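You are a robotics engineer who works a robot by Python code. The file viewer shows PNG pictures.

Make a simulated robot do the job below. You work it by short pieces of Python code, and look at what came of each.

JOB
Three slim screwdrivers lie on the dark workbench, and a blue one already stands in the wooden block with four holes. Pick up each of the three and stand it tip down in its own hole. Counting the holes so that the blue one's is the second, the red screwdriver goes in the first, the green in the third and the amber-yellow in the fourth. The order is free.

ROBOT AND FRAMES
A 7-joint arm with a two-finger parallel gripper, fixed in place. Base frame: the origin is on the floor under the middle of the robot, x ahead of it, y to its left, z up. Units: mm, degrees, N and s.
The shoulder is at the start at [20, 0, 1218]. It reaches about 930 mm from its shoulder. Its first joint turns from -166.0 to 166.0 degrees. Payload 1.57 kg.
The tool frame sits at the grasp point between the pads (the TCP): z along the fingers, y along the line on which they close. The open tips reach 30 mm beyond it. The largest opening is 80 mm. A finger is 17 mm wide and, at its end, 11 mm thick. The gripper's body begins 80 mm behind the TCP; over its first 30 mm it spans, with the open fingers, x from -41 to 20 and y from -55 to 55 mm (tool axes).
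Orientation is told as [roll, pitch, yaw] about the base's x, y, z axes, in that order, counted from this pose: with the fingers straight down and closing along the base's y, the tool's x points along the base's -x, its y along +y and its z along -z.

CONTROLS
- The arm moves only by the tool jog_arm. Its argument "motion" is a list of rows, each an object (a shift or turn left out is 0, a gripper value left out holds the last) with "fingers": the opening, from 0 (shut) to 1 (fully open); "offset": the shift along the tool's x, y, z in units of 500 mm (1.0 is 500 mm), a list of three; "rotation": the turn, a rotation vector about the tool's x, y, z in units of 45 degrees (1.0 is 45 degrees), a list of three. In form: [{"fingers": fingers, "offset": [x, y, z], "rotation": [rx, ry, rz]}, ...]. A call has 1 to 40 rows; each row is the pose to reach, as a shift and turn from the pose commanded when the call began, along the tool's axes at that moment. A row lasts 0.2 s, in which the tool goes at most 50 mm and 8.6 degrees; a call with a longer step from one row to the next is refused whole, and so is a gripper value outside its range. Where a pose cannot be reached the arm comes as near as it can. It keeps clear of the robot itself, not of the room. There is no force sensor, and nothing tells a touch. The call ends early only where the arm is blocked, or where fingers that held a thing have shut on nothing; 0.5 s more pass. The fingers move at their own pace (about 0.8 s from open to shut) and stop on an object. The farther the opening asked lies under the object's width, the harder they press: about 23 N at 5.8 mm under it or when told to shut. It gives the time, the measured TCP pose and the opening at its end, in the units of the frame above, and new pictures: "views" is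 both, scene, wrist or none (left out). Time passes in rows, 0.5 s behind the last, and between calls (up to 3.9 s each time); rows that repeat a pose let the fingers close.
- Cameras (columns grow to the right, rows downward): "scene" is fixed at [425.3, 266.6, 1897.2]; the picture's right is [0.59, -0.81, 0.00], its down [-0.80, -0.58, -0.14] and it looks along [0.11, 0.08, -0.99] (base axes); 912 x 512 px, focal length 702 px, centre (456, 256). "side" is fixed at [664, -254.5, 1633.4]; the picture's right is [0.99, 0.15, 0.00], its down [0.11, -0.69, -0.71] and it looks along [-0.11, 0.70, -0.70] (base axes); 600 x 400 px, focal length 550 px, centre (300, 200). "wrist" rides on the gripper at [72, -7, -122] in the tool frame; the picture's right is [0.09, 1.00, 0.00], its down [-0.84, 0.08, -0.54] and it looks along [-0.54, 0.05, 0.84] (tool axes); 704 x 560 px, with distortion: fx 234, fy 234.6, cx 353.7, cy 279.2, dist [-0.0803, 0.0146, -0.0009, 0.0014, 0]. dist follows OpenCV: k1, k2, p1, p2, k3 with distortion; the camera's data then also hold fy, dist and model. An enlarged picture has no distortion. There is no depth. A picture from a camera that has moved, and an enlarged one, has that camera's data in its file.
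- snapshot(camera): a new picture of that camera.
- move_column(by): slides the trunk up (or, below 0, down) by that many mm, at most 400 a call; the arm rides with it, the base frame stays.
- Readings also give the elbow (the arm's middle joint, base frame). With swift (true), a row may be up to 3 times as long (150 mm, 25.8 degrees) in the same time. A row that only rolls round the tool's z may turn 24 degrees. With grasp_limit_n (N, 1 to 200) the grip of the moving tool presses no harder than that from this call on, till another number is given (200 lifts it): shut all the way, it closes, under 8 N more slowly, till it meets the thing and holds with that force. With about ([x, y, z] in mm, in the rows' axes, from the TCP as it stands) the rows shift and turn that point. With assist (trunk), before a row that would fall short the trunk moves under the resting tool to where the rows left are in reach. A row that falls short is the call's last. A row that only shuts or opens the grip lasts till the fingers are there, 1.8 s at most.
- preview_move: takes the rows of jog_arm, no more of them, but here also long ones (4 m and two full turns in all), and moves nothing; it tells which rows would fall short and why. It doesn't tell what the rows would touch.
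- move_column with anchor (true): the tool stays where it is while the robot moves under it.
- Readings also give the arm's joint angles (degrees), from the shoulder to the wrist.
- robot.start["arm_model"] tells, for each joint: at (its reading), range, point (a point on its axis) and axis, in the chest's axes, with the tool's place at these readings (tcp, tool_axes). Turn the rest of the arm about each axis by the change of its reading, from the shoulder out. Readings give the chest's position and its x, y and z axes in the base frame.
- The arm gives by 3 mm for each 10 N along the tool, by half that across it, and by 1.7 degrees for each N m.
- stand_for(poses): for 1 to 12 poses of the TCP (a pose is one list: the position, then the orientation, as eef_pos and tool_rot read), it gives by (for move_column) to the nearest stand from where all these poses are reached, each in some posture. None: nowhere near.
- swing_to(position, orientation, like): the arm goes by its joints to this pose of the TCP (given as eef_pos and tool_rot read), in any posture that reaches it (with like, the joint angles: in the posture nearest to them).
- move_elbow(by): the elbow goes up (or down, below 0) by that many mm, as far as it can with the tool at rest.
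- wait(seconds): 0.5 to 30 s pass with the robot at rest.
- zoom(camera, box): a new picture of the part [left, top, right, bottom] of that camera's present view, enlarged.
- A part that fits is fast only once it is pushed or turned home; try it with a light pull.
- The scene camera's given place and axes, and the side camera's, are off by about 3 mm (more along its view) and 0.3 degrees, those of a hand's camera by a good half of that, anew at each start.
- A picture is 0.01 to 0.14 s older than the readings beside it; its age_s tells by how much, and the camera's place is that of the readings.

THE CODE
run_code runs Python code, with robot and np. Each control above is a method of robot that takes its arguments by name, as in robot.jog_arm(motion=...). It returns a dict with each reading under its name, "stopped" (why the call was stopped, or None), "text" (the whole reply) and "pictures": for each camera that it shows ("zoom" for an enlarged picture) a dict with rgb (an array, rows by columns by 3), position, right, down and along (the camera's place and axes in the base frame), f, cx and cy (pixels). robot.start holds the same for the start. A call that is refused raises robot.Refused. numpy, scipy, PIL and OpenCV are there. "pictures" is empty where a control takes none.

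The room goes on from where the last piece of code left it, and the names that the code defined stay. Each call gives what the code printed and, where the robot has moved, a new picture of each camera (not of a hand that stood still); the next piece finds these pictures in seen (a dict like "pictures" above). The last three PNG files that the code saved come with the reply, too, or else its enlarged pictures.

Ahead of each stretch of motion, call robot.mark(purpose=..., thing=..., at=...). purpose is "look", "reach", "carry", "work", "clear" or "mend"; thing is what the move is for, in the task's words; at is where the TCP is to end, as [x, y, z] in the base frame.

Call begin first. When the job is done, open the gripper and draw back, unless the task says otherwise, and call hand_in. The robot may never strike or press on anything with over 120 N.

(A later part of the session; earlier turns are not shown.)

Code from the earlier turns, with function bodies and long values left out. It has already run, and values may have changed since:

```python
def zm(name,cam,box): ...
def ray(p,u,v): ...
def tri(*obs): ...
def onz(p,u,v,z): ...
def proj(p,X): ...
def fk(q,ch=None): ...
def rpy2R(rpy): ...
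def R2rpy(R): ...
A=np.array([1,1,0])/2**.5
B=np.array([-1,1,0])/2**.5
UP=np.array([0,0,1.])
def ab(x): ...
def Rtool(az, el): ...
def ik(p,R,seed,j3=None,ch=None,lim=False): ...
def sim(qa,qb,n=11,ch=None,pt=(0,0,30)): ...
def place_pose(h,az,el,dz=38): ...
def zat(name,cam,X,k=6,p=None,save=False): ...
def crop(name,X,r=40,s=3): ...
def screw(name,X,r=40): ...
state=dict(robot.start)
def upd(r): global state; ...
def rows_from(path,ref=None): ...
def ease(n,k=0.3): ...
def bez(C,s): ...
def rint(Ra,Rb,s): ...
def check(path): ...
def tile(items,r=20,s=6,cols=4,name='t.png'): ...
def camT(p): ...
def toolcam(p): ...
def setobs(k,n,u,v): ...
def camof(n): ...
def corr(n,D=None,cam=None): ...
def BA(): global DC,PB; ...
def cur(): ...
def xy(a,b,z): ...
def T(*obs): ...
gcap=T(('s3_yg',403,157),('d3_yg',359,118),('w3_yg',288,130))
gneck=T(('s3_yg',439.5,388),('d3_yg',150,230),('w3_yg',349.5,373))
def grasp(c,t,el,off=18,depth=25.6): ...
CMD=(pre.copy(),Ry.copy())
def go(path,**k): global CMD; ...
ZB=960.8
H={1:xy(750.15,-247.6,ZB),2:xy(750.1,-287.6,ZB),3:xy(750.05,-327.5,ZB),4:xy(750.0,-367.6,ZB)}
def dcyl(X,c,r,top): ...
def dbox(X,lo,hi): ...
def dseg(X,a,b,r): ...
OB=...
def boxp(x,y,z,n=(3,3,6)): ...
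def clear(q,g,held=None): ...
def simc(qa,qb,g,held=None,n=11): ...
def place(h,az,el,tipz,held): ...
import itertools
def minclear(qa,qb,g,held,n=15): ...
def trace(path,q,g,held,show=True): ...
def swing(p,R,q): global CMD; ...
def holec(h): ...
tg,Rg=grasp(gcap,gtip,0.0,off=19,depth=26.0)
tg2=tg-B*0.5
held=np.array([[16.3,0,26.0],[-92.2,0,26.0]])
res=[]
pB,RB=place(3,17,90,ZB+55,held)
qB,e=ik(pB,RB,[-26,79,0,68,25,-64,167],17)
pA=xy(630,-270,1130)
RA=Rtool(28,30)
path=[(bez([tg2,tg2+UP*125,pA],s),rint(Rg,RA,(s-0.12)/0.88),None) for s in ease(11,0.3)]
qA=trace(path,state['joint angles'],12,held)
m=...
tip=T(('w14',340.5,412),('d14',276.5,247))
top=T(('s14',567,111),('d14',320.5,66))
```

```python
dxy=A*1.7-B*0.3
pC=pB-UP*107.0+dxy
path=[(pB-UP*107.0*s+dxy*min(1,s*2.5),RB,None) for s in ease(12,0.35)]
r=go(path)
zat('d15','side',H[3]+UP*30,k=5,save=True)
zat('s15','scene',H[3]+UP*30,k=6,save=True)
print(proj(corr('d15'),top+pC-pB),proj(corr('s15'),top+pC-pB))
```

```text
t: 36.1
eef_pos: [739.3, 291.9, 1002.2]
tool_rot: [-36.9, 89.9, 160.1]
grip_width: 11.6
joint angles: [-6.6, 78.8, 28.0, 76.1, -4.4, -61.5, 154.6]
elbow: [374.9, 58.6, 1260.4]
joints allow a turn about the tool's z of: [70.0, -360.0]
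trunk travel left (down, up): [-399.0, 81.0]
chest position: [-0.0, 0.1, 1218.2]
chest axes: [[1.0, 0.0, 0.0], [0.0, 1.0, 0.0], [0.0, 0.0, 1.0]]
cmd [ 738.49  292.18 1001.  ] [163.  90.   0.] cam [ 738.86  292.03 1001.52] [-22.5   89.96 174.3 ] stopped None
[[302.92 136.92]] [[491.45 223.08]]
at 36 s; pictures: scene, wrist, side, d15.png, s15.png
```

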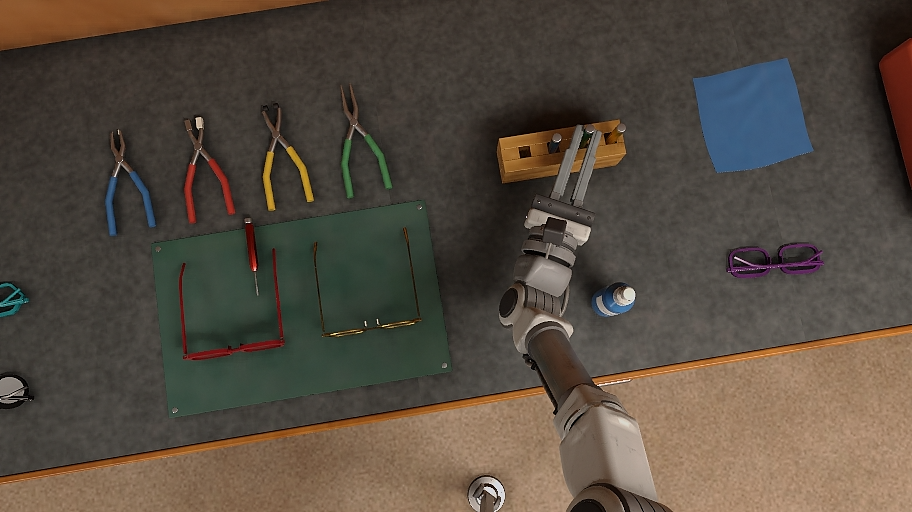

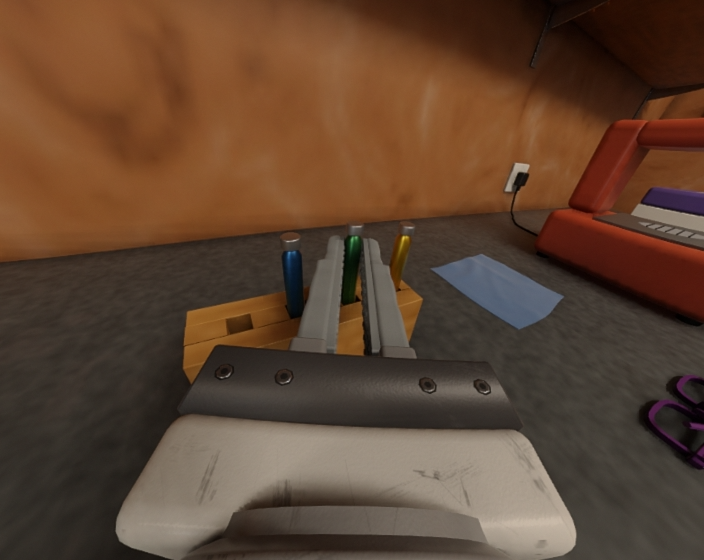

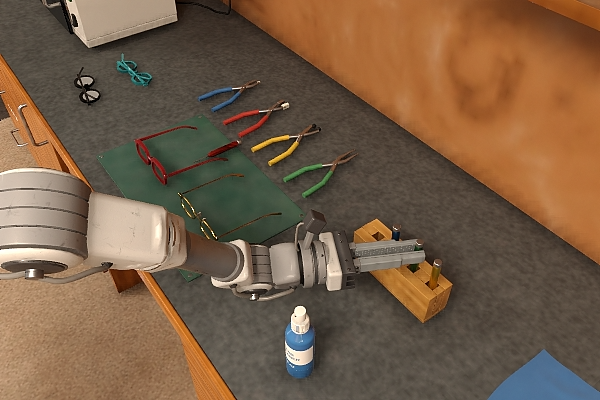

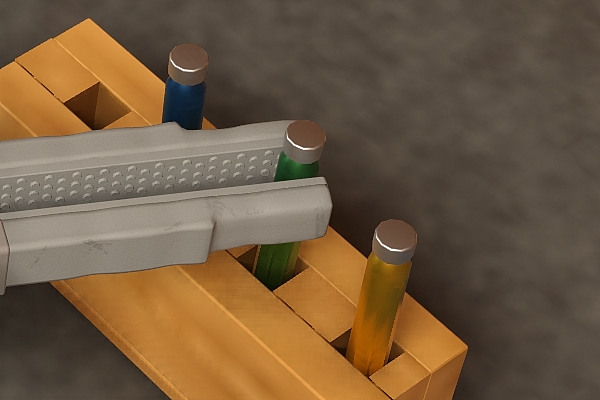

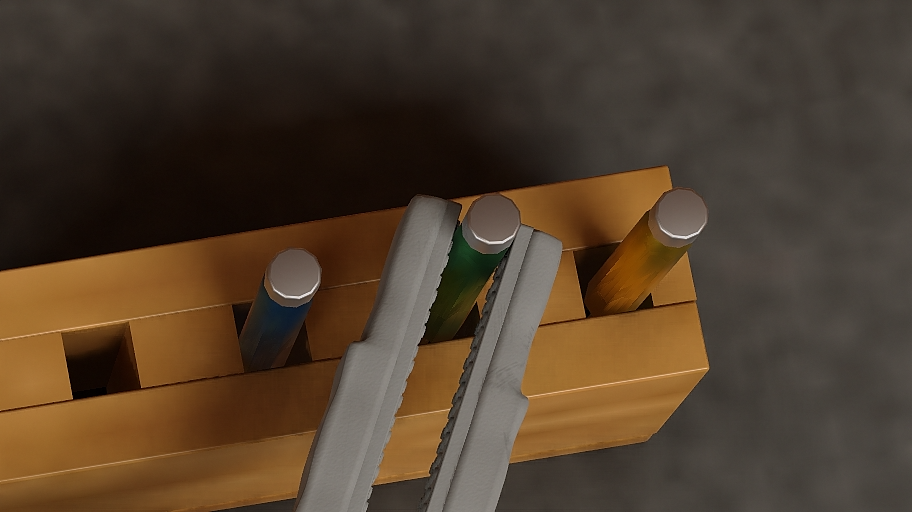

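```python
T(('s15',494,219),('d15',306,134))
OB['green']=lambda X:dseg(X,H[3],H[3]+UP*55,9)
rcap,rtip,rneck=PB['r cap'],PB['r tip'],PB['r neck']
print('red in last wrist views',proj(corr(seen['wrist'],cam=2),[rcap]))
for el in (7,8,9):
    tr,Rr=grasp(rcap,rtip,el,off=17.5,depth=26.0)
    for dz in (0,60):print(el,dz,*ik(tr+UP*dz,Rr,[-51,81,30,31,147,-68,23],35))
tr,Rr=grasp(rcap,rtip,8,off=17.5,depth=26.0)
prer=tr-Rr[:,2]*65
C=[pC,pC-RB[:,2]*110+UP*30,pC-RB[:,2]*190+UP*90+B*60,prer+UP*130-B*40-A*30,prer]
def sm(x): x=np.clip(x,0,1);return x*x*(3-2*x)
ss=ease(24,0.2)
path=[(pC,RB,19)]+[(bez(C,s),Rtool(17+28*sm((s-0.5)/0.47),90-82*np.clip((s-0.1)/0.82,0,1)),19 if s<0.3 else 26) for s in ss]
check(path);qe=trace(path,state['joint angles'],19,None)
print(robot.preview_move(motion=rows_from(path,CMD))['text'])
fin=path+[(prer+(tr-prer)*s,Rr,None) for s in ease(6)]
print(robot.preview_move(motion=rows_from(fin,CMD))['text'])
```

```text
[ 750.54 -328.1  1021.4 ] [0.06 0.06]
red in last wrist views [[ 1.39e+08 -5.25e+07]]
7 0 [-50.1   81.92  35.    32.85 139.96 -64.87  25.6 ] 6.025546850464724e-06
7 60 [-49.54  75.98  35.    35.05 141.71 -68.7   25.57] 7.407478028587038e-06
8 0 [-49.29  80.65  35.    36.19 139.02 -62.58  27.14] 1.1057749295811767e-05
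8 60 [-48.79  74.75  35.    38.17 141.02 -66.47  26.88] 1.1511240029478785e-05
9 0 [-48.58  79.55  35.    39.13 138.05 -60.45  28.6 ] 1.4808512055954968e-05
9 60 [-48.14  73.66  35.    40.96 140.29 -64.37  28.13] 1.466818552199676e-05
rows 25 max step [34.3  7. ]
[ 729. -316. 1001.] [ -7.  79.  28.  76.  -5. -62. 155.] 0.0 table:46(wrist) block:30(fing) bottle:34(wrist) blue:4(fing) yellow:11(fing) green:0(fing)
[ 727. -314. 1002.] [ -6.  79.  28.  77.  -5. -62. 155.] 0.0 table:46(wrist) block:31(fing) bottle:35(wrist) blue:4(fing) yellow:12(fing) green:0(fing)
[ 720. -311. 1004.] [ -6.  78.  28.  79.  -4. -63. 155.] 0.0 table:48(wrist) block:33(fing) bottle:39(flange) blue:4(fing) yellow:18(fing) green:1(fing)
[ 710. -305. 1007.] [ -6.  76.  28.  83.  -4. -65. 154.] 0.0 table:52(wrist) block:36(fing) bottle:39(body) blue:6(fing) yellow:29(fing) green:9(fing)
[ 697. -295. 1013.] [ -5.  74.  28.  87.  -4. -68. 154.] 0.0 table:57(wrist) block:43(fing) bottle:40(body) blue:8(fing) yellow:45(fing) green:24(fing)
[ 680. -281. 1020.] [ -4.  70.  29.  94.  -0. -67. 152.] 0.0 table:78(wrist) block:50(fing) bottle:45(body) blue:23(fing) yellow:66(fing) green:44(fing)
[ 665. -264. 1028.] [ -4.  66.  31. 100.   5. -65. 151.] 0.0 table:101(body) block:60(fing) bottle:55(body) blue:44(fing) yellow:90(fing) green:67(fing)
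[ 652. -245. 1037.] [ -4.  61.  32. 105.  11. -61. 148.] 0.0 table:117(body) block:72(fing) bottle:72(body) blue:66(fing) yellow:114(fing) green:88(fing)
[ 641. -222. 1045.] [ -4.  56.  34. 109.  18. -58. 146.] 0.0 table:128(fing) block:84(fing) bottle:93(body) blue:87(fing) yellow:138(fing) green:111(fing)
[ 633. -197. 1054.] [ -6.  52.  35. 111.  26. -53. 142.] 0.0 table:134(fing) block:99(fing) bottle:119(body) blue:107(fing) yellow:162(fing) green:133(fing)
[ 628. -170. 1061.] [ -8.  49.  36. 112.  36. -49. 138.] 0.0 table:140(fing) block:116(fing) bottle:142(fing) blue:127(fing) yellow:188(fing) green:157(fing)
[ 625. -141. 1068.] [-11.  46.  37. 112.  47. -45. 132.] 0.0 table:145(fing) block:133(fing) bottle:167(fing) blue:149(fing) yellow:216(fing) green:183(fing)
[ 625. -110. 1074.] [-14.  44.  38. 110.  60. -42. 123.] 0.0 table:149(fing) block:150(fing) bottle:195(fing) blue:173(fing) yellow:244(fing) green:210(fing)
[ 627.  -77. 1078.] [-16.  43.  40. 107.  73. -41. 113.] 0.0 table:151(fing) block:169(fing) bottle:225(fing) blue:199(fing) yellow:273(fing) green:238(fing)
[ 632.  -44. 1080.] [-17.  44.  43. 103.  84. -41. 100.] 0.0 table:152(fing) block:190(fing) bottle:258(fing) blue:227(fing) yellow:303(fing) green:267(fing)
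[ 638.  -10. 1081.] [-18.  47.  47.  98.  94. -43.  88.] 0.0 table:152(fing) block:213(fing) bottle:292(fing) blue:255(fing) yellow:334(fing) green:296(fing)
[ 647.   23. 1078.] [-19.  51.  52.  92. 102. -47.  76.] 0.0 table:148(fing) block:238(fing) bottle:326(fing) blue:284(fing) yellow:364(fing) green:326(fing)
[ 656.   55. 1073.] [-21.  56.  55.  85. 107. -52.  65.] 0.0 table:142(fing) block:263(fing) bottle:356(body) blue:313(fing) yellow:394(fing) green:355(fing)
[ 666.   84. 1064.] [-25.  61.  57.  76. 112. -58.  55.] 0.0 table:133(fing) block:287(fing) bottle:379(fore) blue:340(fing) yellow:422(fing) green:383(fing)
[ 677.  111. 1052.] [-30.  67.  59.  66. 115. -64.  46.] 0.0 table:121(fing) block:309(fing) bottle:371(fore) blue:364(fing) yellow:446(body) green:406(fing)
[ 686.  131. 1036.] [-36.  72.  59.  54. 118. -71.  38.] 0.0 table:106(fing) block:326(fing) bottle:363(fore) blue:378(body) yellow:459(body) green:420(body)
[ 692.  144. 1021.] [-39.  75.  59.  49. 118. -72.  36.] 0.0 table:91(fing) block:336(fing) bottle:361(fore) blue:386(body) yellow:468(body) green:428(body)
[ 696.  151. 1009.] [-40.  77.  59.  46. 117. -72.  35.] 0.0 table:79(fing) block:341(fing) bottle:360(fore) blue:390(body) yellow:472(body) green:433(body)
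[ 698.  154. 1001.] [-41.  78.  58.  44. 117. -71.  35.] 0.0 table:71(fing) block:344(fing) bottle:359(fore) blue:392(body) yellow:474(body) green:434(body)
[699. 155. 998.] [-42.  78.  58.  44. 117. -71.  35.] 0.0 table:68(fing) block:344(fing) bottle:358(fore) blue:392(body) yellow:474(body) green:435(body)
every row is in reach
every row is in reach
at 36 s; pictures: scene, wrist, side
```

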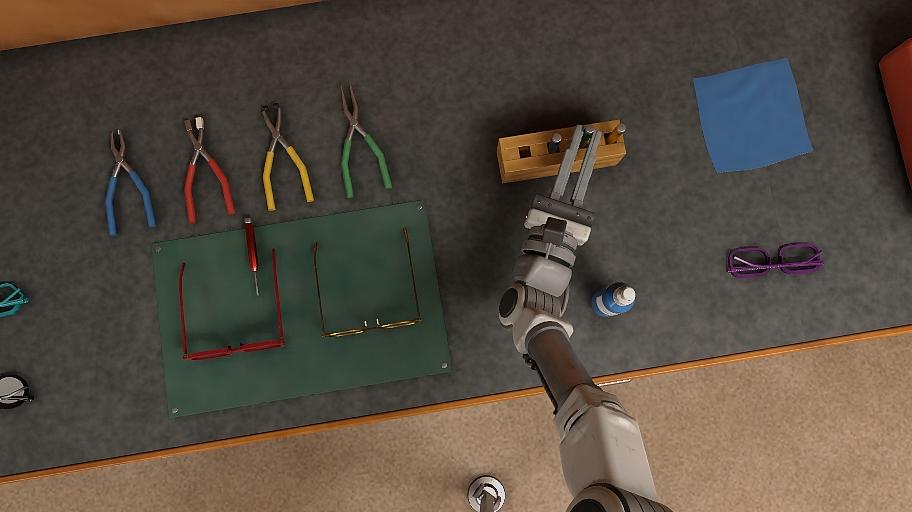

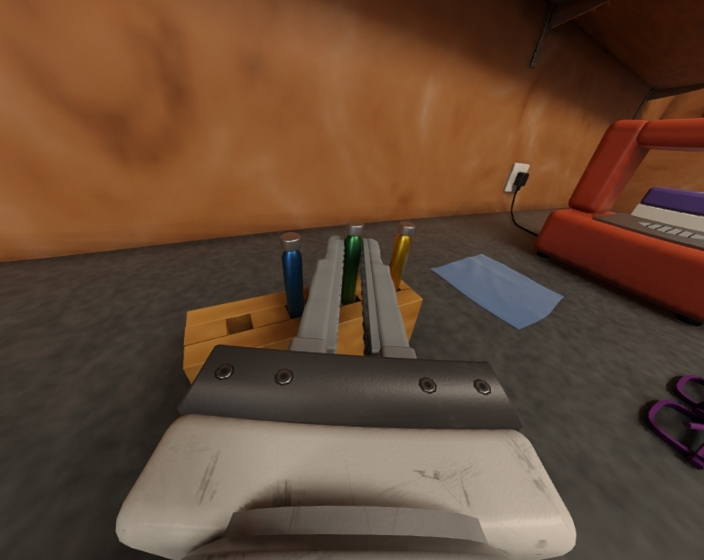

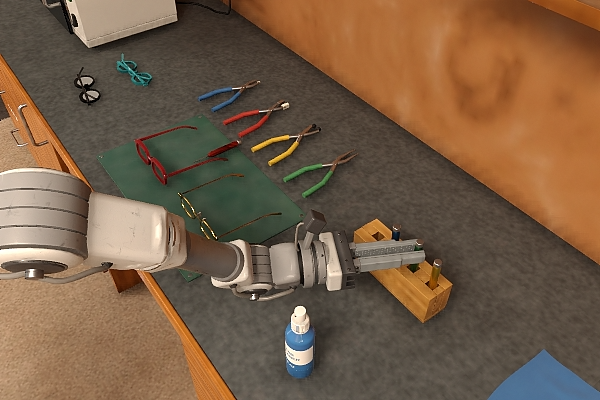

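```python
robot.mark(purpose='clear',thing='green screwdriver',at=pC.round(1).tolist())
r=go(path[:1])
if r['grip_width']>16:
    robot.mark(purpose='reach',thing='red screwdriver',at=tr.round(1).tolist())
    r=go(path[1:])
    zat('w16','wrist',(rcap+rneck)/2,k=3.5,save=True)
    zat('d16','side',rcap-A*25+UP*35,k=6,save=True)
    zat('s16','scene',H[3]+UP*30,k=6,save=True)
    print(proj(corr('w16'),[rcap,rneck,rtip]))
    print(proj(corr('d16'),[prer+Rr@[-8.33,-r['grip_width']/2-.74,30],prer+Rr@[8.33,-r['grip_width']/2-.74,30]]))
```

```text
t: 36.9
eef_pos: [737.8, 292.4, 1001.0]
tool_rot: [-43.2, 90.0, 153.7]
grip_width: 19.4
joint angles: [-6.6, 78.7, 28.0, 76.4, -4.4, -61.7, 154.6]
elbow: [373.6, 54.5, 1256.6]
joints allow a turn about the tool's z of: [70.0, -360.0]
trunk travel left (down, up): [-399.0, 81.0]
chest position: [-0.0, 0.1, 1218.2]
chest axes: [[1.0, 0.0, 0.0], [0.0, 1.0, 0.0], [0.0, 0.0, 1.0]]
cmd [ 738.49  292.18 1001.  ] [163.  90.   0.] cam [ 738.44  291.74 1002.06] [-29.64  89.88 167.2 ] stopped None
t: 42.1
eef_pos: [385.0, 606.1, 997.8]
tool_rot: [-0.1, 8.0, -135.2]
grip_width: 26.2
joint angles: [-43.0, 77.2, 53.7, 42.6, 121.8, -70.1, 33.5]
elbow: [259.4, 262.5, 1279.9]
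joints allow a turn about the tool's z of: [140.0, -200.0]
trunk travel left (down, up): [-399.0, 81.0]
chest position: [0.0, 0.4, 1219.8]
chest axes: [[1.0, 0.0, 0.0], [0.0, 1.0, 0.0], [0.0, 0.0, 1.0]]
cmd [384.89 603.77 998.18] [   0.    8. -135.] cam [385.47 606.33 997.85] [  -0.12    7.98 -135.2 ] stopped None
[[365.28 157.16]
 [342.54 406.56]
 [333.4  504.26]]
[[231.96 139.99]
 [273.72 116.99]]
at 42 s; pictures: scene, wrist, side, w16.png, d16.png, s16.png
```

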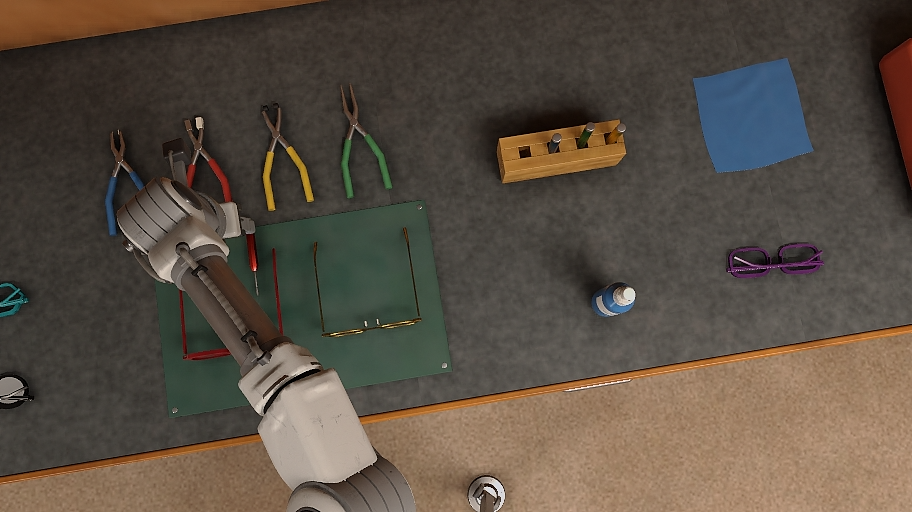

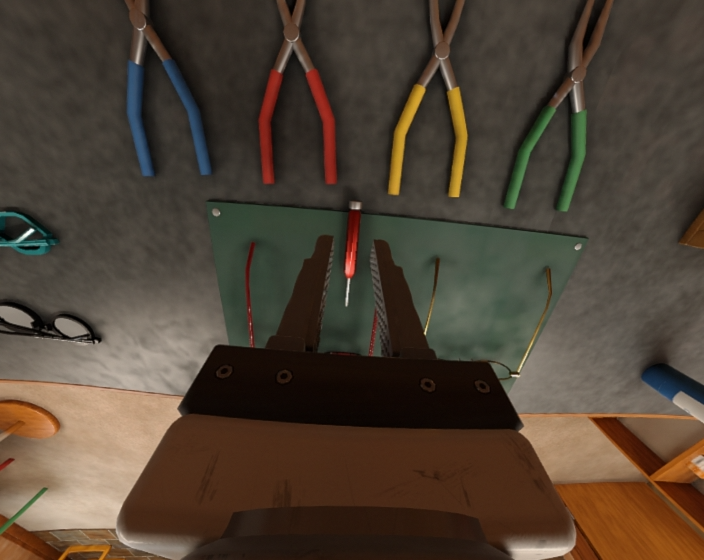

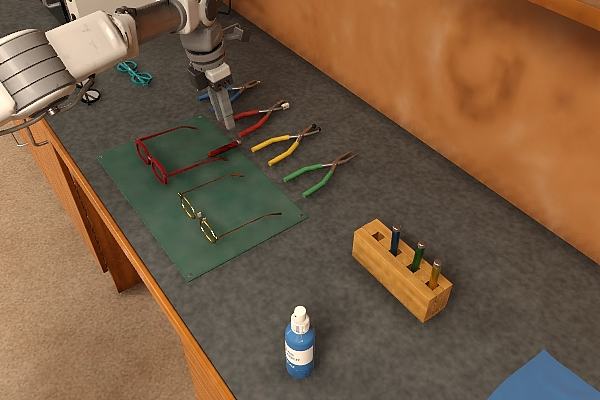

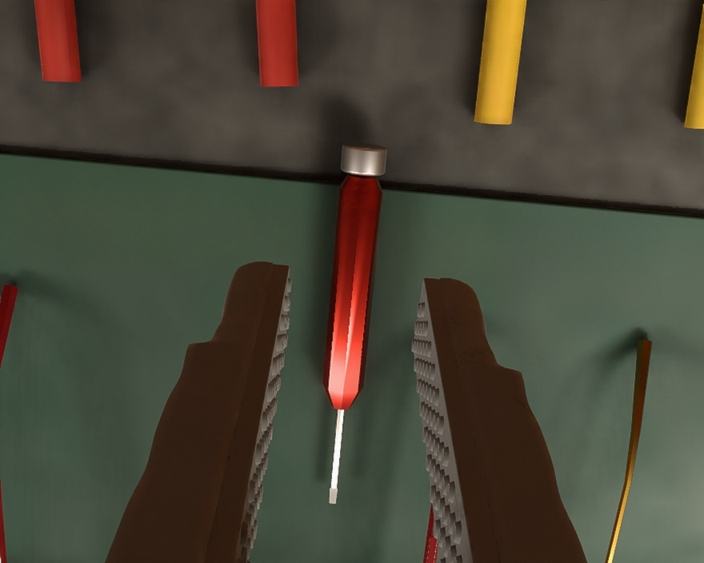

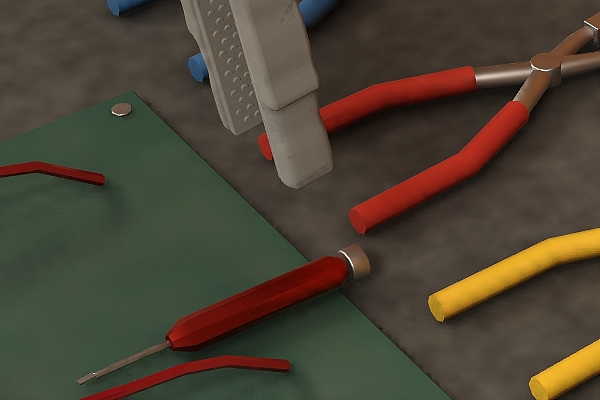

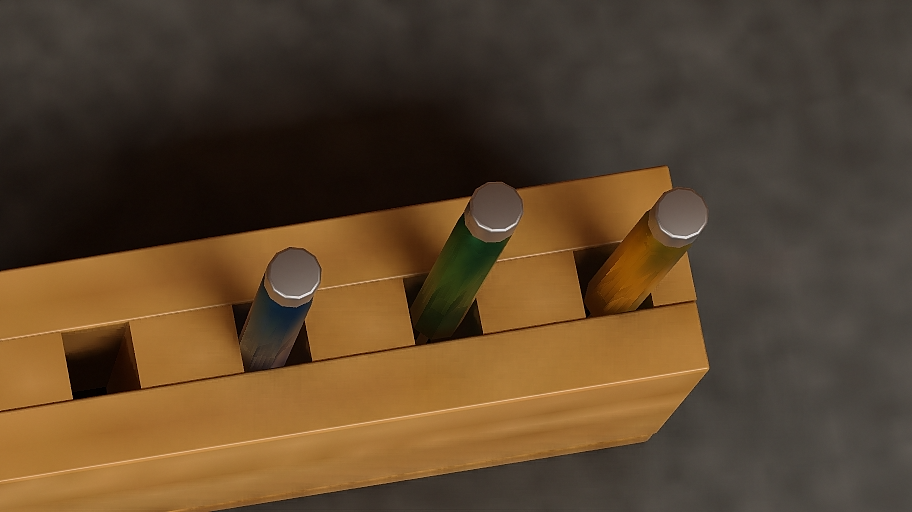

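```python
T(('w16',363.5,160.5),('d16',354.5,262),('s_r',448.5,81));T(('w16',332.5,503),('d16',79,382),('s_r',495,463))
t,R=cur()
for u,v in ((363.5,160.5),(332.5,503)): print('in tool',R.T@(onz(corr('w16'),u,v,908.2)-t))
tr2=tr-A*1.6-B*0.8
for p in (prer,tr2+A*2+B*1):print(ik(p,Rr,state['joint angles'],ch=np.array([0,0,1218.5])))
tile([('d16',236,136),('d16',354.5,262),('w16',363.5,160.5),('w16',332.5,503)],r=30,s=4)
```

```text
[728.91 154.78 908.22] [0.63 0.39 0.26]
    [620.49 155.19 907.8 ] [0.06 0.22 0.2 ]
in tool [14.36  1.16 92.54]
in tool [-92.25   1.36  77.59]
(array([-42.54,  76.81,  53.62,  43.73, 121.68, -69.75,  33.92]), np.float64(1.3008499039960307e-06))
(array([-45.55,  84.51,  52.41,  35.81, 120.54, -66.96,  30.96]), np.float64(9.248801917132221e-06))
at 42 s; pictures: t.png
```

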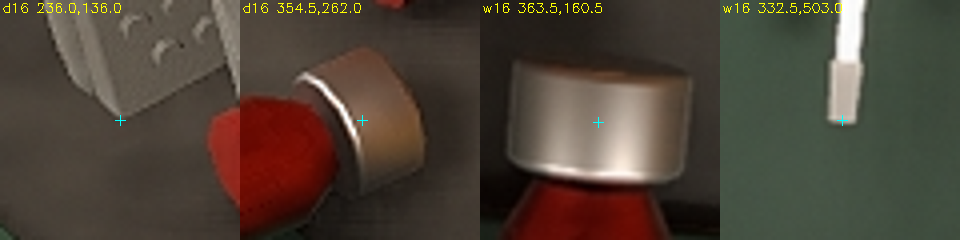

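```python
tr2=prer+Rr@[-2.7,1.1,64.2]
path=[(prer+(tr2-prer)*s,Rr,None) for s in ease(9,0.4)]
r=go(path)
zat('w17','wrist',(rcap+rneck)/2,k=3.5,save=True)
zat('d17','side',rcap-A*25+UP*15,k=6,save=True)
print(proj(corr('w17'),[rcap,rneck,rtip]))
print(tr,proj(corr('d17'),[tr+Rr@[-8.33,-r['grip_width']/2-.74,30]]))
```

```text
t: 44.1
eef_pos: [389.2, 608.9, 934.4]
tool_rot: [-0.1, 8.1, -135.2]
grip_width: 26.2
joint angles: [-44.5, 83.7, 52.5, 38.5, 120.1, -66.2, 32.3]
elbow: [255.8, 270.4, 1238.8]
joints allow a turn about the tool's z of: [140.0, -200.0]
trunk travel left (down, up): [-399.0, 81.0]
chest position: [0.1, 0.4, 1219.8]
chest axes: [[1.0, 0.0, -0.0001], [0.0, 1.0, 0.0], [0.0001, 0.0, 1.0]]
cmd [390.11 607.41 934.23] [   0.      8.   -135.12] cam [390.1  608.19 934.21] [  -0.03    8.14 -135.28] stopped None
[[369.5  109.93]
 [341.3  426.17]
 [330.58 543.06]]
[391.3  610.15 933.81] [[267.32 232.12]]
at 44 s; pictures: scene, wrist, side, w17.png, d17.png
```

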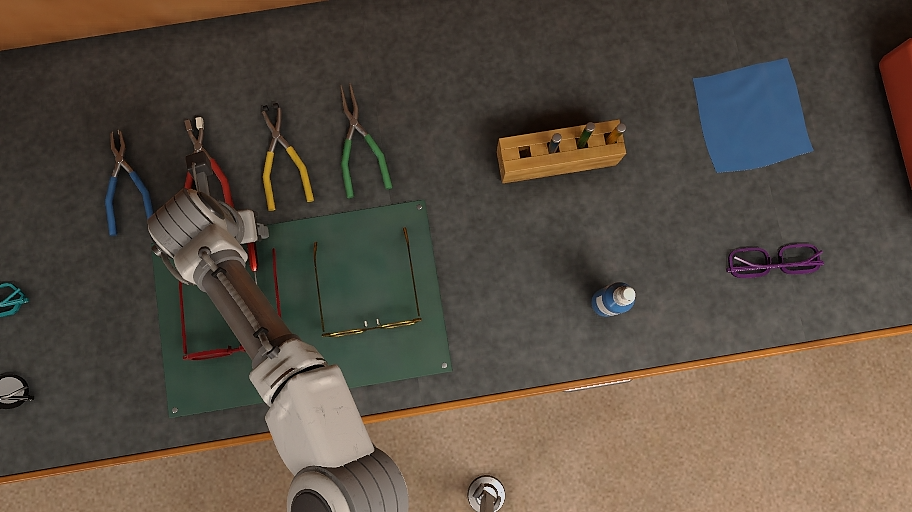

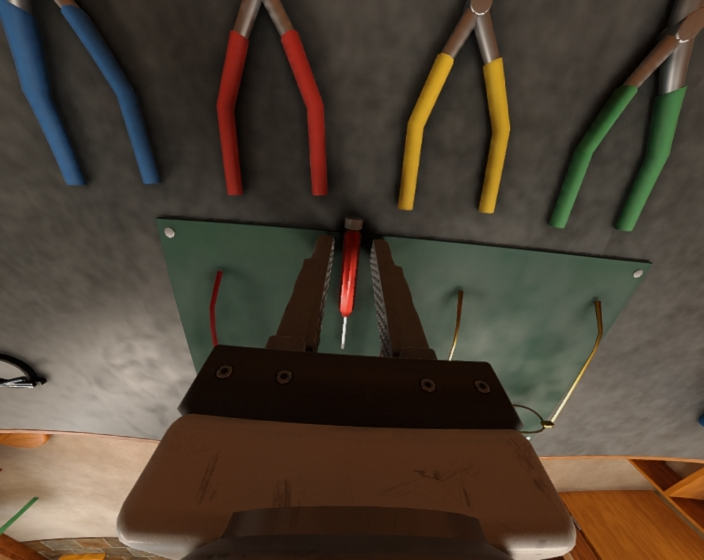

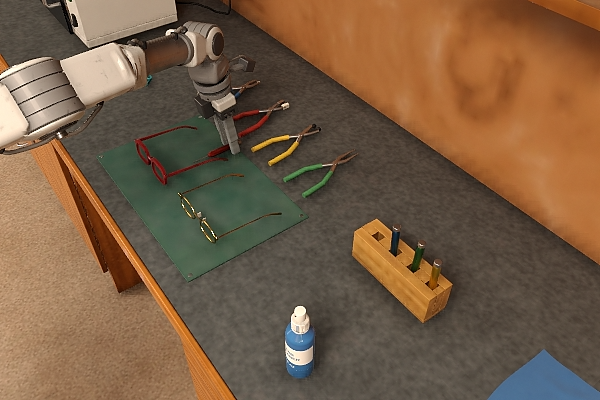

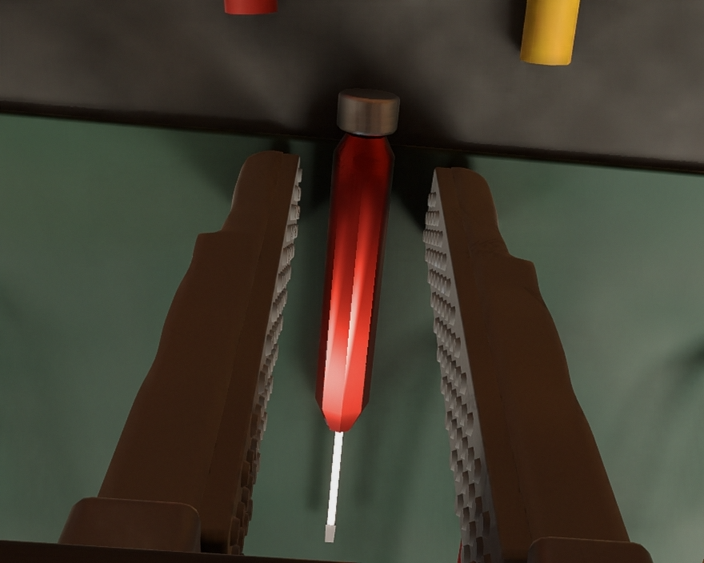

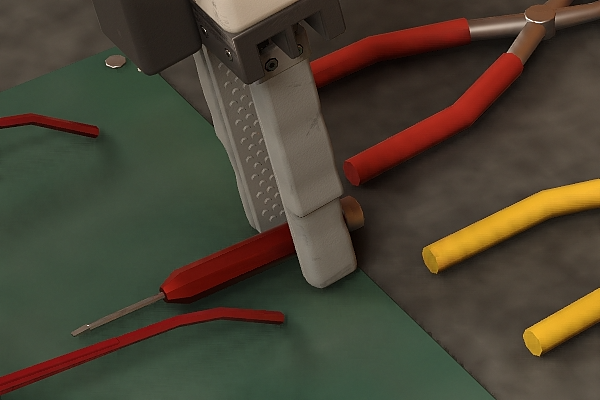

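```python
r=go([(tr2,Rr,0)],grasp_limit_n=16)
zat('w18','wrist',(rcap+rneck)/2,k=3.5,save=True)
ta=np.array([390.0,608.6,934.2])
held=np.array([Rr.T@(rcap-ta),Rr.T@(rtip-ta)]);held[:,1]=0;print(held)
OB['glasses']=lambda X:dbox(X,[520,-70,890],[690,265,955])
for az in (20,25,30):
  for j3 in (15,30,45):
    p,R=place(1,az,98,908,held);q,e=ik(p,R,[-26,79,0,68,25,-64,167],j3);print(az,q.round(0),fk(q)[2][5].round(0),' '.join(f'{o}:{d:.0f}({k})' for o,(d,k) in clear(q,22).items()))
pB,RB=place(1,22,98,ZB+35,held)
C=[tr2,tr2-Rr[:,2]*190,pB-RB[:,2]*70+B*130+UP*25,pB]
ss=ease(24,0.2)
path=[(bez(C,s),Rtool(44.88+(22-44.88)*sm((s-0.08)/0.5),8+90*np.clip((s-0.1)/0.85,0,1)),None) for s in ss]
check(path);qe=trace(path,state['joint angles'],12,held)
fin=path+[(pB-UP*88*s,RB,None) for s in ease(6)]
print(robot.preview_move(motion=rows_from(fin,CMD))['text'])
```

```text
t: 45.2
eef_pos: [389.2, 607.0, 934.2]
tool_rot: [-0.1, 8.1, -135.2]
grip_width: 11.5
joint angles: [-44.3, 83.6, 52.5, 39.2, 120.0, -65.9, 32.7]
elbow: [257.6, 269.5, 1239.6]
joints allow a turn about the tool's z of: [140.0, -200.0]
trunk travel left (down, up): [-399.0, 81.0]
chest position: [0.0, 0.3, 1219.8]
chest axes: [[1.0, 0.0, 0.0], [0.0, 1.0, 0.0001], [0.0, -0.0001, 1.0]]
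cmd [390.11 607.41 934.23] [   0.      8.   -135.12] cam [388.44 608.31 933.54] [  -0.03    8.   -135.18] stopped None
[[ 19.28   0.    29.1 ]
 [-88.52   0.    13.67]]
20 [-21.  79.  15.  79.   1. -76. 165.] [472. 270. 962.] table:10(wrist) block:21(fing) bottle:99(body) blue:8(fing) yellow:88(fing) green:48(fing) glasses:10(wrist)
20 [-11.  83.  30.  79.  -9. -75. 153.] [472. 270. 962.] table:7(wrist) block:21(fing) bottle:99(body) blue:8(fing) yellow:88(fing) green:48(fing) glasses:12(wrist)
20 [ -2.  90.  45.  79. -19. -72. 141.] [472. 270. 962.] table:4(wrist) block:21(fing) bottle:96(fore) blue:8(fing) yellow:88(fing) green:48(fing) glasses:14(wrist)
25 [-18.  79.  15.  79.  -6. -75. 167.] [480. 250. 962.] table:11(wrist) block:22(fing) bottle:80(wrist) blue:7(fing) yellow:88(fing) green:48(fing) glasses:29(wrist)
25 [ -8.  83.  30.  79. -16. -73. 156.] [480. 250. 962.] table:8(wrist) block:22(fing) bottle:81(wrist) blue:7(fing) yellow:88(fing) green:48(fing) glasses:30(wrist)
25 [  1.  90.  45.  79. -26. -68. 144.] [480. 250. 962.] table:4(wrist) block:22(fing) bottle:82(wrist) blue:7(fing) yellow:88(fing) green:48(fing) glasses:32(wrist)
30 [-16.  79.  15.  79. -13. -73. 171.] [490. 231. 962.] table:12(wrist) block:22(fing) bottle:60(wrist) blue:6(fing) yellow:87(fing) green:47(fing) glasses:49(wrist)
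30 [ -6.  83.  30.  79. -23. -70. 159.] [490. 231. 962.] table:9(wrist) block:22(fing) bottle:61(wrist) blue:6(fing) yellow:87(fing) green:47(fing) glasses:50(wrist)
30 [  3.  90.  45.  79. -32. -64. 148.] [490. 231. 962.] table:5(wrist) block:22(fing) bottle:62(wrist) blue:6(fing) yellow:87(fing) green:47(fing) glasses:52(wrist)
rows 24 max step [28.   6.6]
[705. 154. 937.] [-44.  83.  53.  39. 120. -66.  32.] 0.0 table:6(sd) block:329(body) bottle:348(fore) blue:386(body) yellow:468(fore) green:429(body) glasses:-27(sd)
[704. 153. 946.] [-44.  82.  53.  40. 120. -67.  33.] 0.0 table:15(sd) block:331(body) bottle:350(fore) blue:386(body) yellow:469(body) green:429(body) glasses:-36(sd)
[702. 152. 960.] [-43.  80.  53.  42. 120. -67.  33.] 0.0 table:29(sd) block:333(body) bottle:353(fore) blue:385(body) yellow:468(body) green:428(body) glasses:-27(sd)
[699. 149. 979.] [-42.  78.  53.  45. 121. -68.  34.] 0.0 table:47(sd) block:334(body) bottle:357(fore) blue:384(body) yellow:466(body) green:426(body) glasses:-9(sd)
[ 695.  142. 1000.] [-38.  73.  53.  54. 119. -63.  40.] 0.0 table:65(sd) block:335(body) bottle:364(fore) blue:381(body) yellow:462(body) green:423(body) glasses:10(sd)
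[ 692.  131. 1019.] [-35.  68.  51.  64. 116. -57.  48.] 0.0 table:79(sd) block:330(fing) bottle:376(fore) blue:376(body) yellow:457(body) green:418(body) glasses:23(sd)
[ 689.  118. 1036.] [-33.  63.  49.  72. 111. -51.  57.] 0.0 table:88(sd) block:318(fing) bottle:390(fore) blue:370(body) yellow:450(body) green:412(body) glasses:32(sd)
[ 687.  102. 1050.] [-31.  58.  46.  79. 106. -46.  67.] 0.0 table:95(sd) block:304(fing) bottle:397(body) blue:359(fing) yellow:441(fing) green:402(fing) glasses:39(sd)
[ 684.   83. 1062.] [-31.  54.  43.  85.  99. -43.  79.] 0.0 table:100(sd) block:289(fing) bottle:384(body) blue:340(fing) yellow:422(fing) green:383(fing) glasses:44(sd)
[ 683.   63. 1071.] [-31.  51.  40.  90.  90. -41.  91.] 0.0 table:103(sd) block:272(fing) bottle:370(body) blue:320(fing) yellow:402(fing) green:362(fing) glasses:48(sd)
[ 682.   41. 1079.] [-31.  49.  38.  94.  80. -42. 103.] 0.0 table:105(sd) block:253(fing) bottle:353(body) blue:298(fing) yellow:379(fing) green:340(fing) glasses:50(sd)
[ 682.   17. 1084.] [-30.  48.  36.  97.  70. -44. 114.] 0.0 table:106(sd) block:234(fing) bottle:333(body) blue:275(fing) yellow:356(fing) green:317(fing) glasses:51(sd)
[ 683.   -8. 1088.] [-28.  48.  35. 100.  60. -47. 123.] 0.0 table:106(sd) block:213(fing) bottle:311(body) blue:251(fing) yellow:332(fing) green:293(fing) glasses:51(sd)
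[ 684.  -34. 1091.] [-26.  49.  35. 103.  50. -50. 131.] 0.0 table:105(sd) block:192(fing) bottle:286(body) blue:227(fing) yellow:307(fing) green:268(fing) glasses:50(sd)
[ 686.  -61. 1092.] [-24.  50.  34. 104.  40. -54. 137.] 0.0 table:104(sd) block:172(fing) bottle:260(body) blue:201(fing) yellow:281(fing) green:243(fing) glasses:49(sd)
[ 689.  -88. 1092.] [-21.  52.  33. 105.  31. -58. 142.] 0.0 table:102(sd) block:146(sd) bottle:234(body) blue:175(fing) yellow:254(fing) green:216(fing) glasses:49(sd)
[ 693. -116. 1091.] [-19.  54.  31. 104.  23. -62. 147.] 0.0 table:101(sd) block:115(sd) bottle:208(body) blue:149(fing) yellow:227(fing) green:189(fing) glasses:62(sd)
[ 698. -143. 1090.] [-18.  57.  29. 103.  15. -66. 150.] 0.0 table:99(sd) block:83(sd) bottle:182(body) blue:123(fing) yellow:200(fing) green:163(fing) glasses:86(sd)
[ 705. -170. 1088.] [-16.  61.  27. 100.   9. -70. 153.] 0.0 table:98(sd) block:55(sd) bottle:158(body) blue:97(sd) yellow:173(fing) green:137(fing) glasses:87(wrist)
[ 712. -195. 1086.] [-16.  64.  25.  96.   3. -73. 156.] 0.0 table:97(sd) block:38(sd) bottle:136(body) blue:70(sd) yellow:149(fing) green:112(sd) glasses:73(wrist)
[ 718. -214. 1084.] [-15.  67.  24.  92.  -0. -75. 158.] 0.0 table:97(sd) block:36(sd) bottle:118(body) blue:49(sd) yellow:130(sd) green:91(sd) glasses:64(wrist)
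[ 722. -227. 1083.] [-14.  68.  23.  90.  -1. -74. 159.] 0.0 table:96(sd) block:35(sd) bottle:108(body) blue:36(sd) yellow:117(sd) green:78(sd) glasses:68(wrist)
[ 725. -235. 1082.] [-14.  68.  23.  88.  -2. -73. 160.] 0.0 table:95(sd) block:34(sd) bottle:100(wrist) blue:29(sd) yellow:109(sd) green:70(sd) glasses:71(wrist)
[ 726. -237. 1082.] [-14.  68.  23.  88.  -2. -72. 160.] 0.0 table:95(sd) block:34(sd) bottle:98(wrist) blue:26(sd) yellow:107(sd) green:67(sd) glasses:72(wrist)
every row is in reach
at 45 s; pictures: scene, wrist, side, w18.png
```

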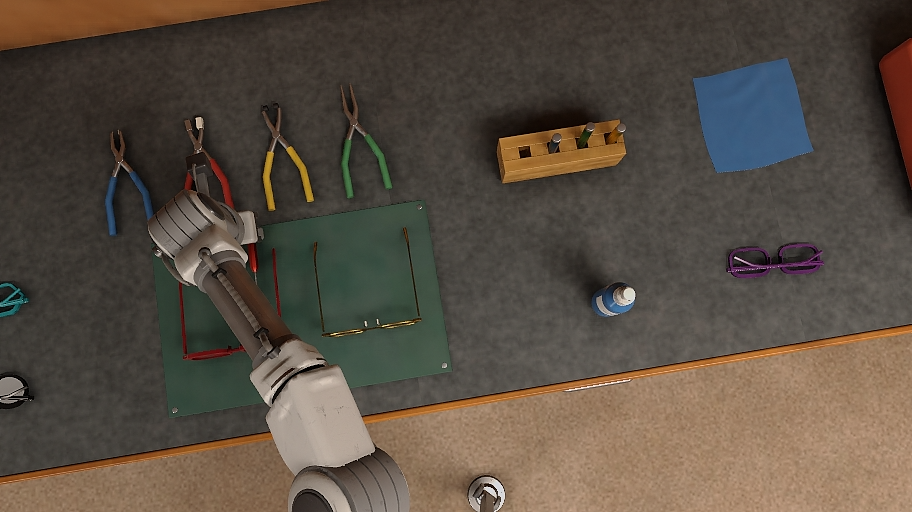

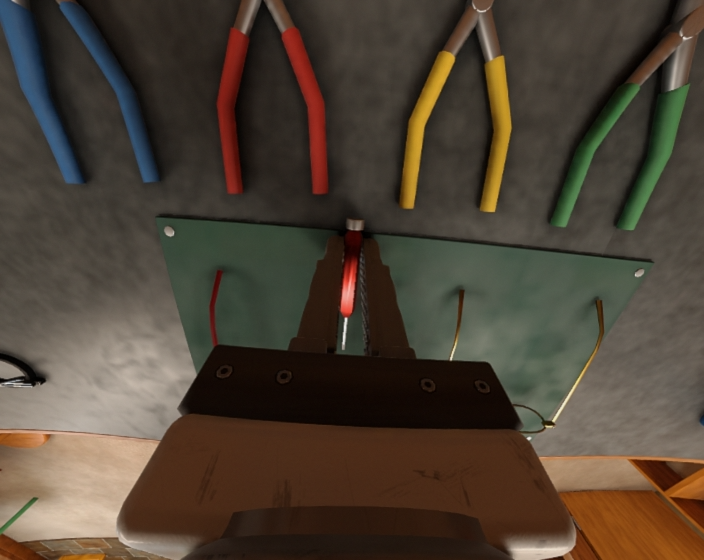

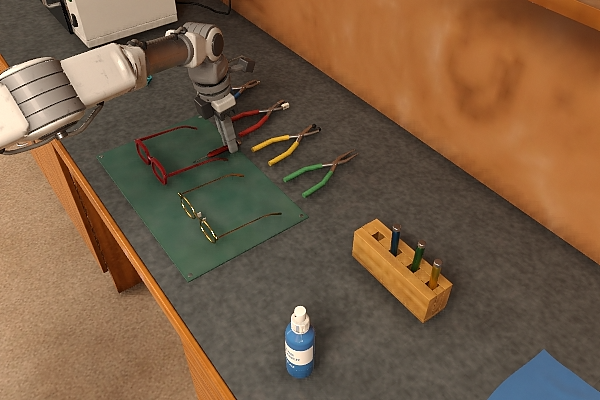

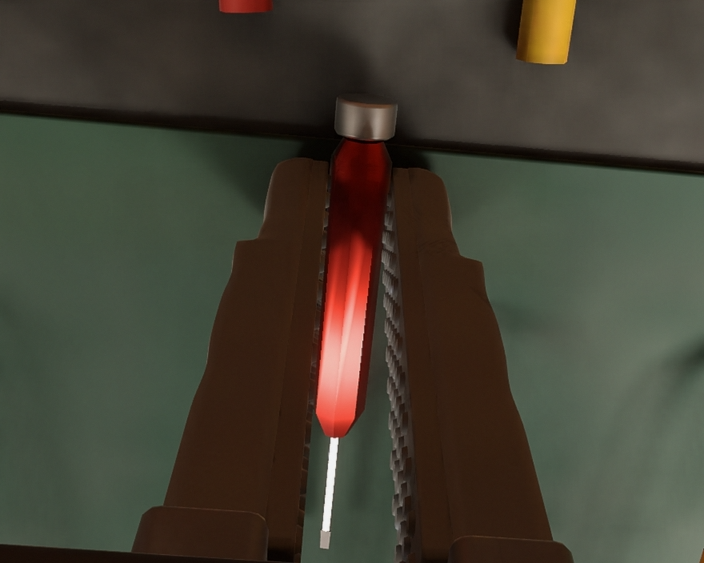

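```python
AZ,EL=27,96
RB=Rtool(AZ,EL)
hp=held[1]+(held[0]-held[1])/np.linalg.norm(held[0]-held[1])*48   # the handle's point that ends in the hole's mouth
pB=H[1]+UP*(38+48)-RB@hp
C=[tr2,tr2-Rr[:,2]*200,pB-RB[:,2]*60+B*130+UP*25,pB]
path=[(bez(C,s),Rtool(44.88+(AZ-44.88)*sm((s-0.08)/0.45),8+(EL-8)*np.clip((s-0.1)/0.87,0,1)),None) for s in ease(24,0.2)]
check(path);qe=trace(path,state['joint angles'],12,held,show=False);print(qe)
fin=path+[(pB-UP*90*s,RB,None) for s in ease(6)]
tx=robot.preview_move(motion=rows_from(fin,CMD))['text'];print(tx)
if tx.startswith('every row'):
    robot.mark(purpose='carry',thing='red screwdriver',at=(pB-UP*90).round(1).tolist())
    r=go(path)
    zat('d19','side',H[1]+UP*75,k=3.3,save=True)
    zat('s19','scene',H[1]+UP*70,k=6,save=True)
    zat('w19','wrist',pB+RB@[-40,0,25],k=3,save=True)
```

```text
rows 24 max step [27.7  6.1]
[ -5.24  69.43  32.21  89.23 -12.05 -66.4  155.5 ]
every row is in reach
t: 50.5
eef_pos: [683.5, 343.1, 1084.9]
tool_rot: [178.6, 84.3, 25.6]
grip_width: 11.5
joint angles: [-4.8, 69.8, 32.7, 89.1, -12.3, -66.0, 154.9]
elbow: [363.8, 47.8, 1317.5]
joints allow a turn about the tool's z of: [80.0, -360.0]
trunk travel left (down, up): [-399.0, 81.0]
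chest position: [0.0, 0.4, 1220.1]
chest axes: [[1.0, 0.0, 0.0], [0.0, 1.0, 0.0], [0.0, 0.0, 1.0]]
cmd [ 683.56  344.17 1085.44] [180.  84.  27.] cam [ 683.46  344.08 1084.36] [178.04  84.23  25.02] stopped None
at 50 s; pictures: scene, wrist, side, d19.png, s19.png, w19.png
```

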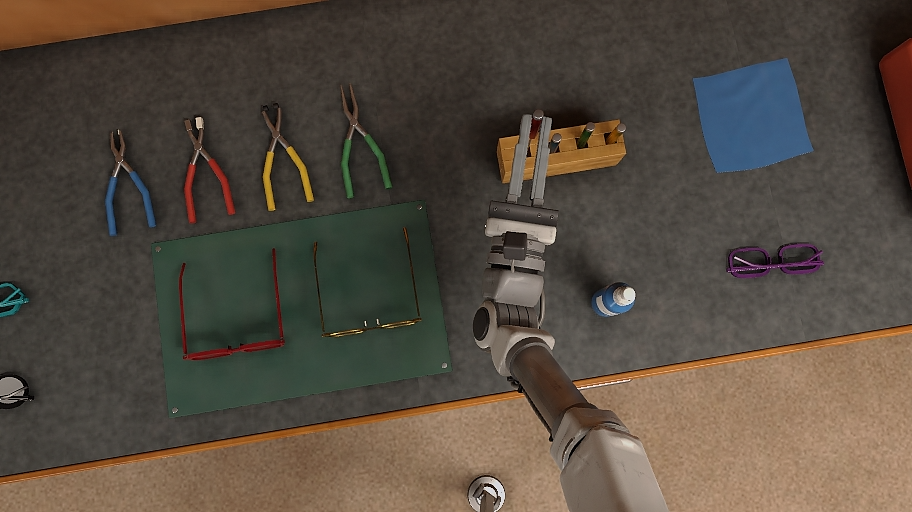

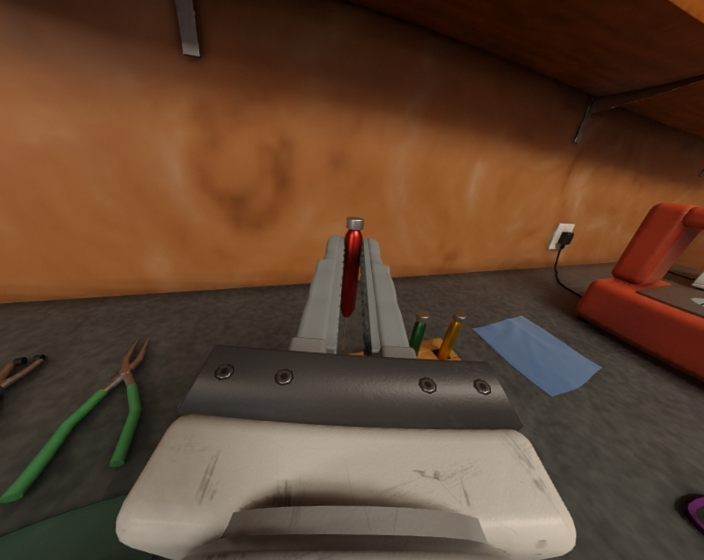

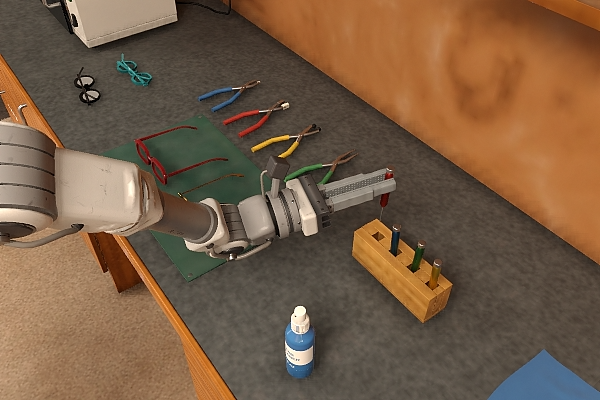

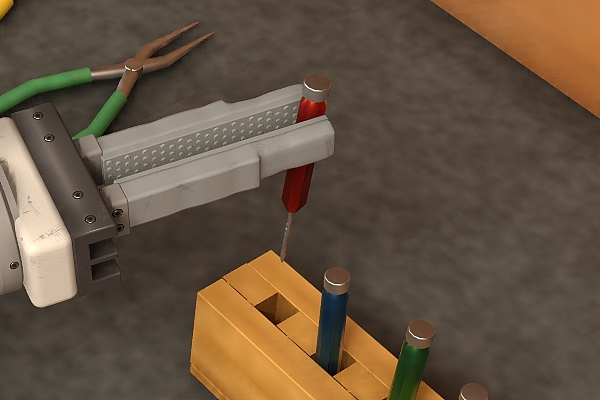

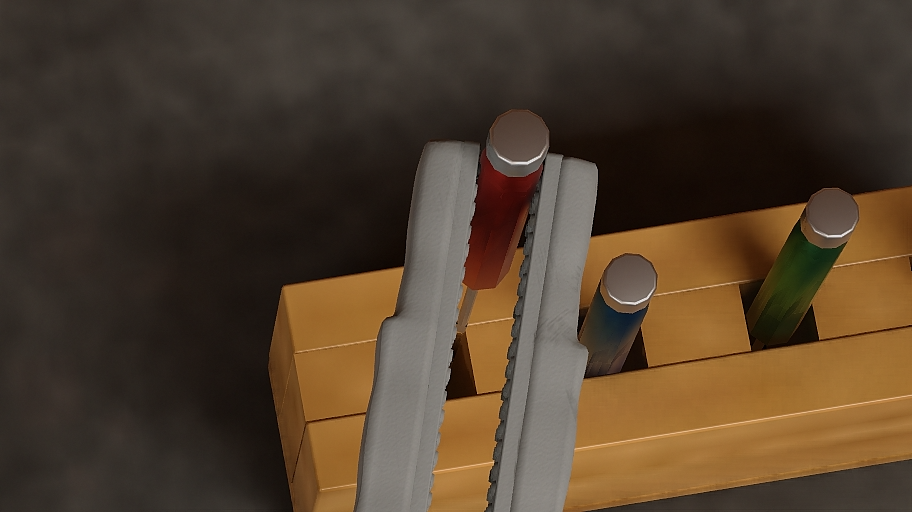

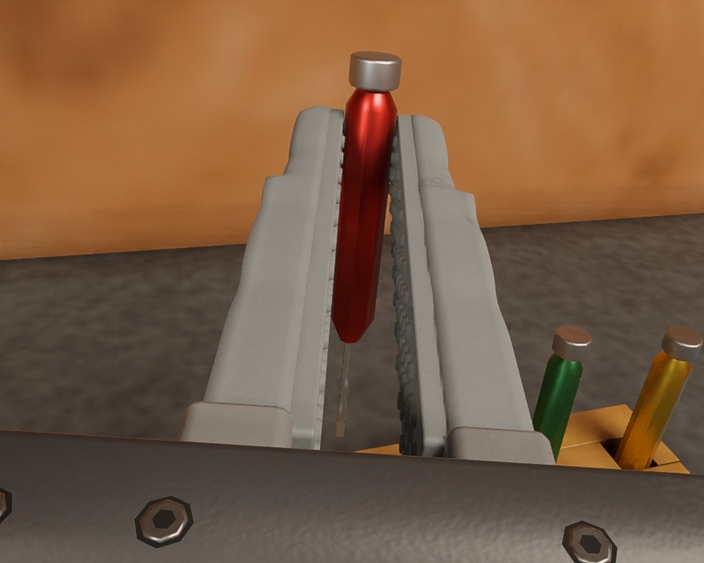

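```python
tip=T(('s19',460,332),('d19',282,261))
T(('s19',460,332),('d19',282,261),('w19',340,437))
top=T(('s19',520,136),('d19',317.5,82))
print('hole',ab(H[1]))
d=(top-tip)/np.linalg.norm(top-tip);print('len',np.linalg.norm(top-tip),'lean',np.degrees(np.arccos(d[2])),'mouth pt',ab(tip+d*48))
dxy=H[1]-(tip+d*48);dxy[2]=0;print(ab(dxy))
dz=top[2]-1021.0
pC=pB+dxy-UP*dz
for j3 in (30,38,45):
    q,e=ik(pC,RB,state['joint angles'],j3);t,R,pp,ax=fk(q);print(q.round(0),pp[5].round(0),ax[5],ax[4],' '.join(f'{o}:{d:.0f}({k})' for o,(d,k) in clear(q,20).items()))
t,R,pp,ax=fk(np.array(state['joint angles']));print(pp[5],ax[5])
zat('d19w','side',pp[5],k=3.5,save=True);zat('s19w','scene',pp[5],k=3.5,save=True)
print(proj(corr('d19w'),[pp[5]+ax[5]*s for s in (-70,-60,-50,-40,0,40,50)]),proj(corr('s19w'),[pp[5]+ax[5]*s for s in (-60,-50,-40,0,40,50)]))
```

```text
[ 746.88 -248.56  998.07] [0.17 0.17]
    [ 747.43 -247.96  997.32] [0.8  0.23 0.86]
    [ 751.58 -249.66 1109.87] [0.12 0.12]
hole [ 750.15 -247.6   960.8 ]
len 111.9015780828853 lean 2.473920357441595 mouth pt [ 748.89 -249.03 1046.02]
[1.26 1.43 0.  ]
[ -7.  81.  30.  80. -17. -69. 157.] [484. 244. 973.] [-0.45  0.8   0.39] [ 0.22  0.53 -0.82] table:19(wrist) block:25(fing) bottle:74(wrist) blue:9(fing) yellow:90(fing) green:50(fing) glasses:39(wrist)
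[ -3.  85.  38.  80. -22. -67. 150.] [484. 244. 973.] [-0.44  0.75  0.49] [ 0.21  0.62 -0.76] table:17(wrist) block:25(fing) bottle:75(wrist) blue:9(fing) yellow:90(fing) green:50(fing) glasses:40(wrist)
[  2.  88.  45.  80. -26. -65. 145.] [484. 244. 973.] [-0.42  0.7   0.57] [ 0.2   0.69 -0.69] table:15(wrist) block:25(fing) bottle:76(wrist) blue:9(fing) yellow:90(fing) green:50(fing) glasses:42(wrist)
[ 484.9   241.62 1060.77] [-0.45  0.79  0.42]
[[341.42 366.32]
 [333.9  342.22]
 [326.44 318.32]
 [319.05 294.62]
 [290.06 201.71]
 [261.99 111.74]
 [255.11  89.7 ]] [[619.18 280.59]
 [594.7  277.44]
 [569.99 274.27]
 [468.77 261.27]
 [363.59 247.76]
 [336.65 244.3 ]]
at 50 s; pictures: d19w.png, s19w.png
```

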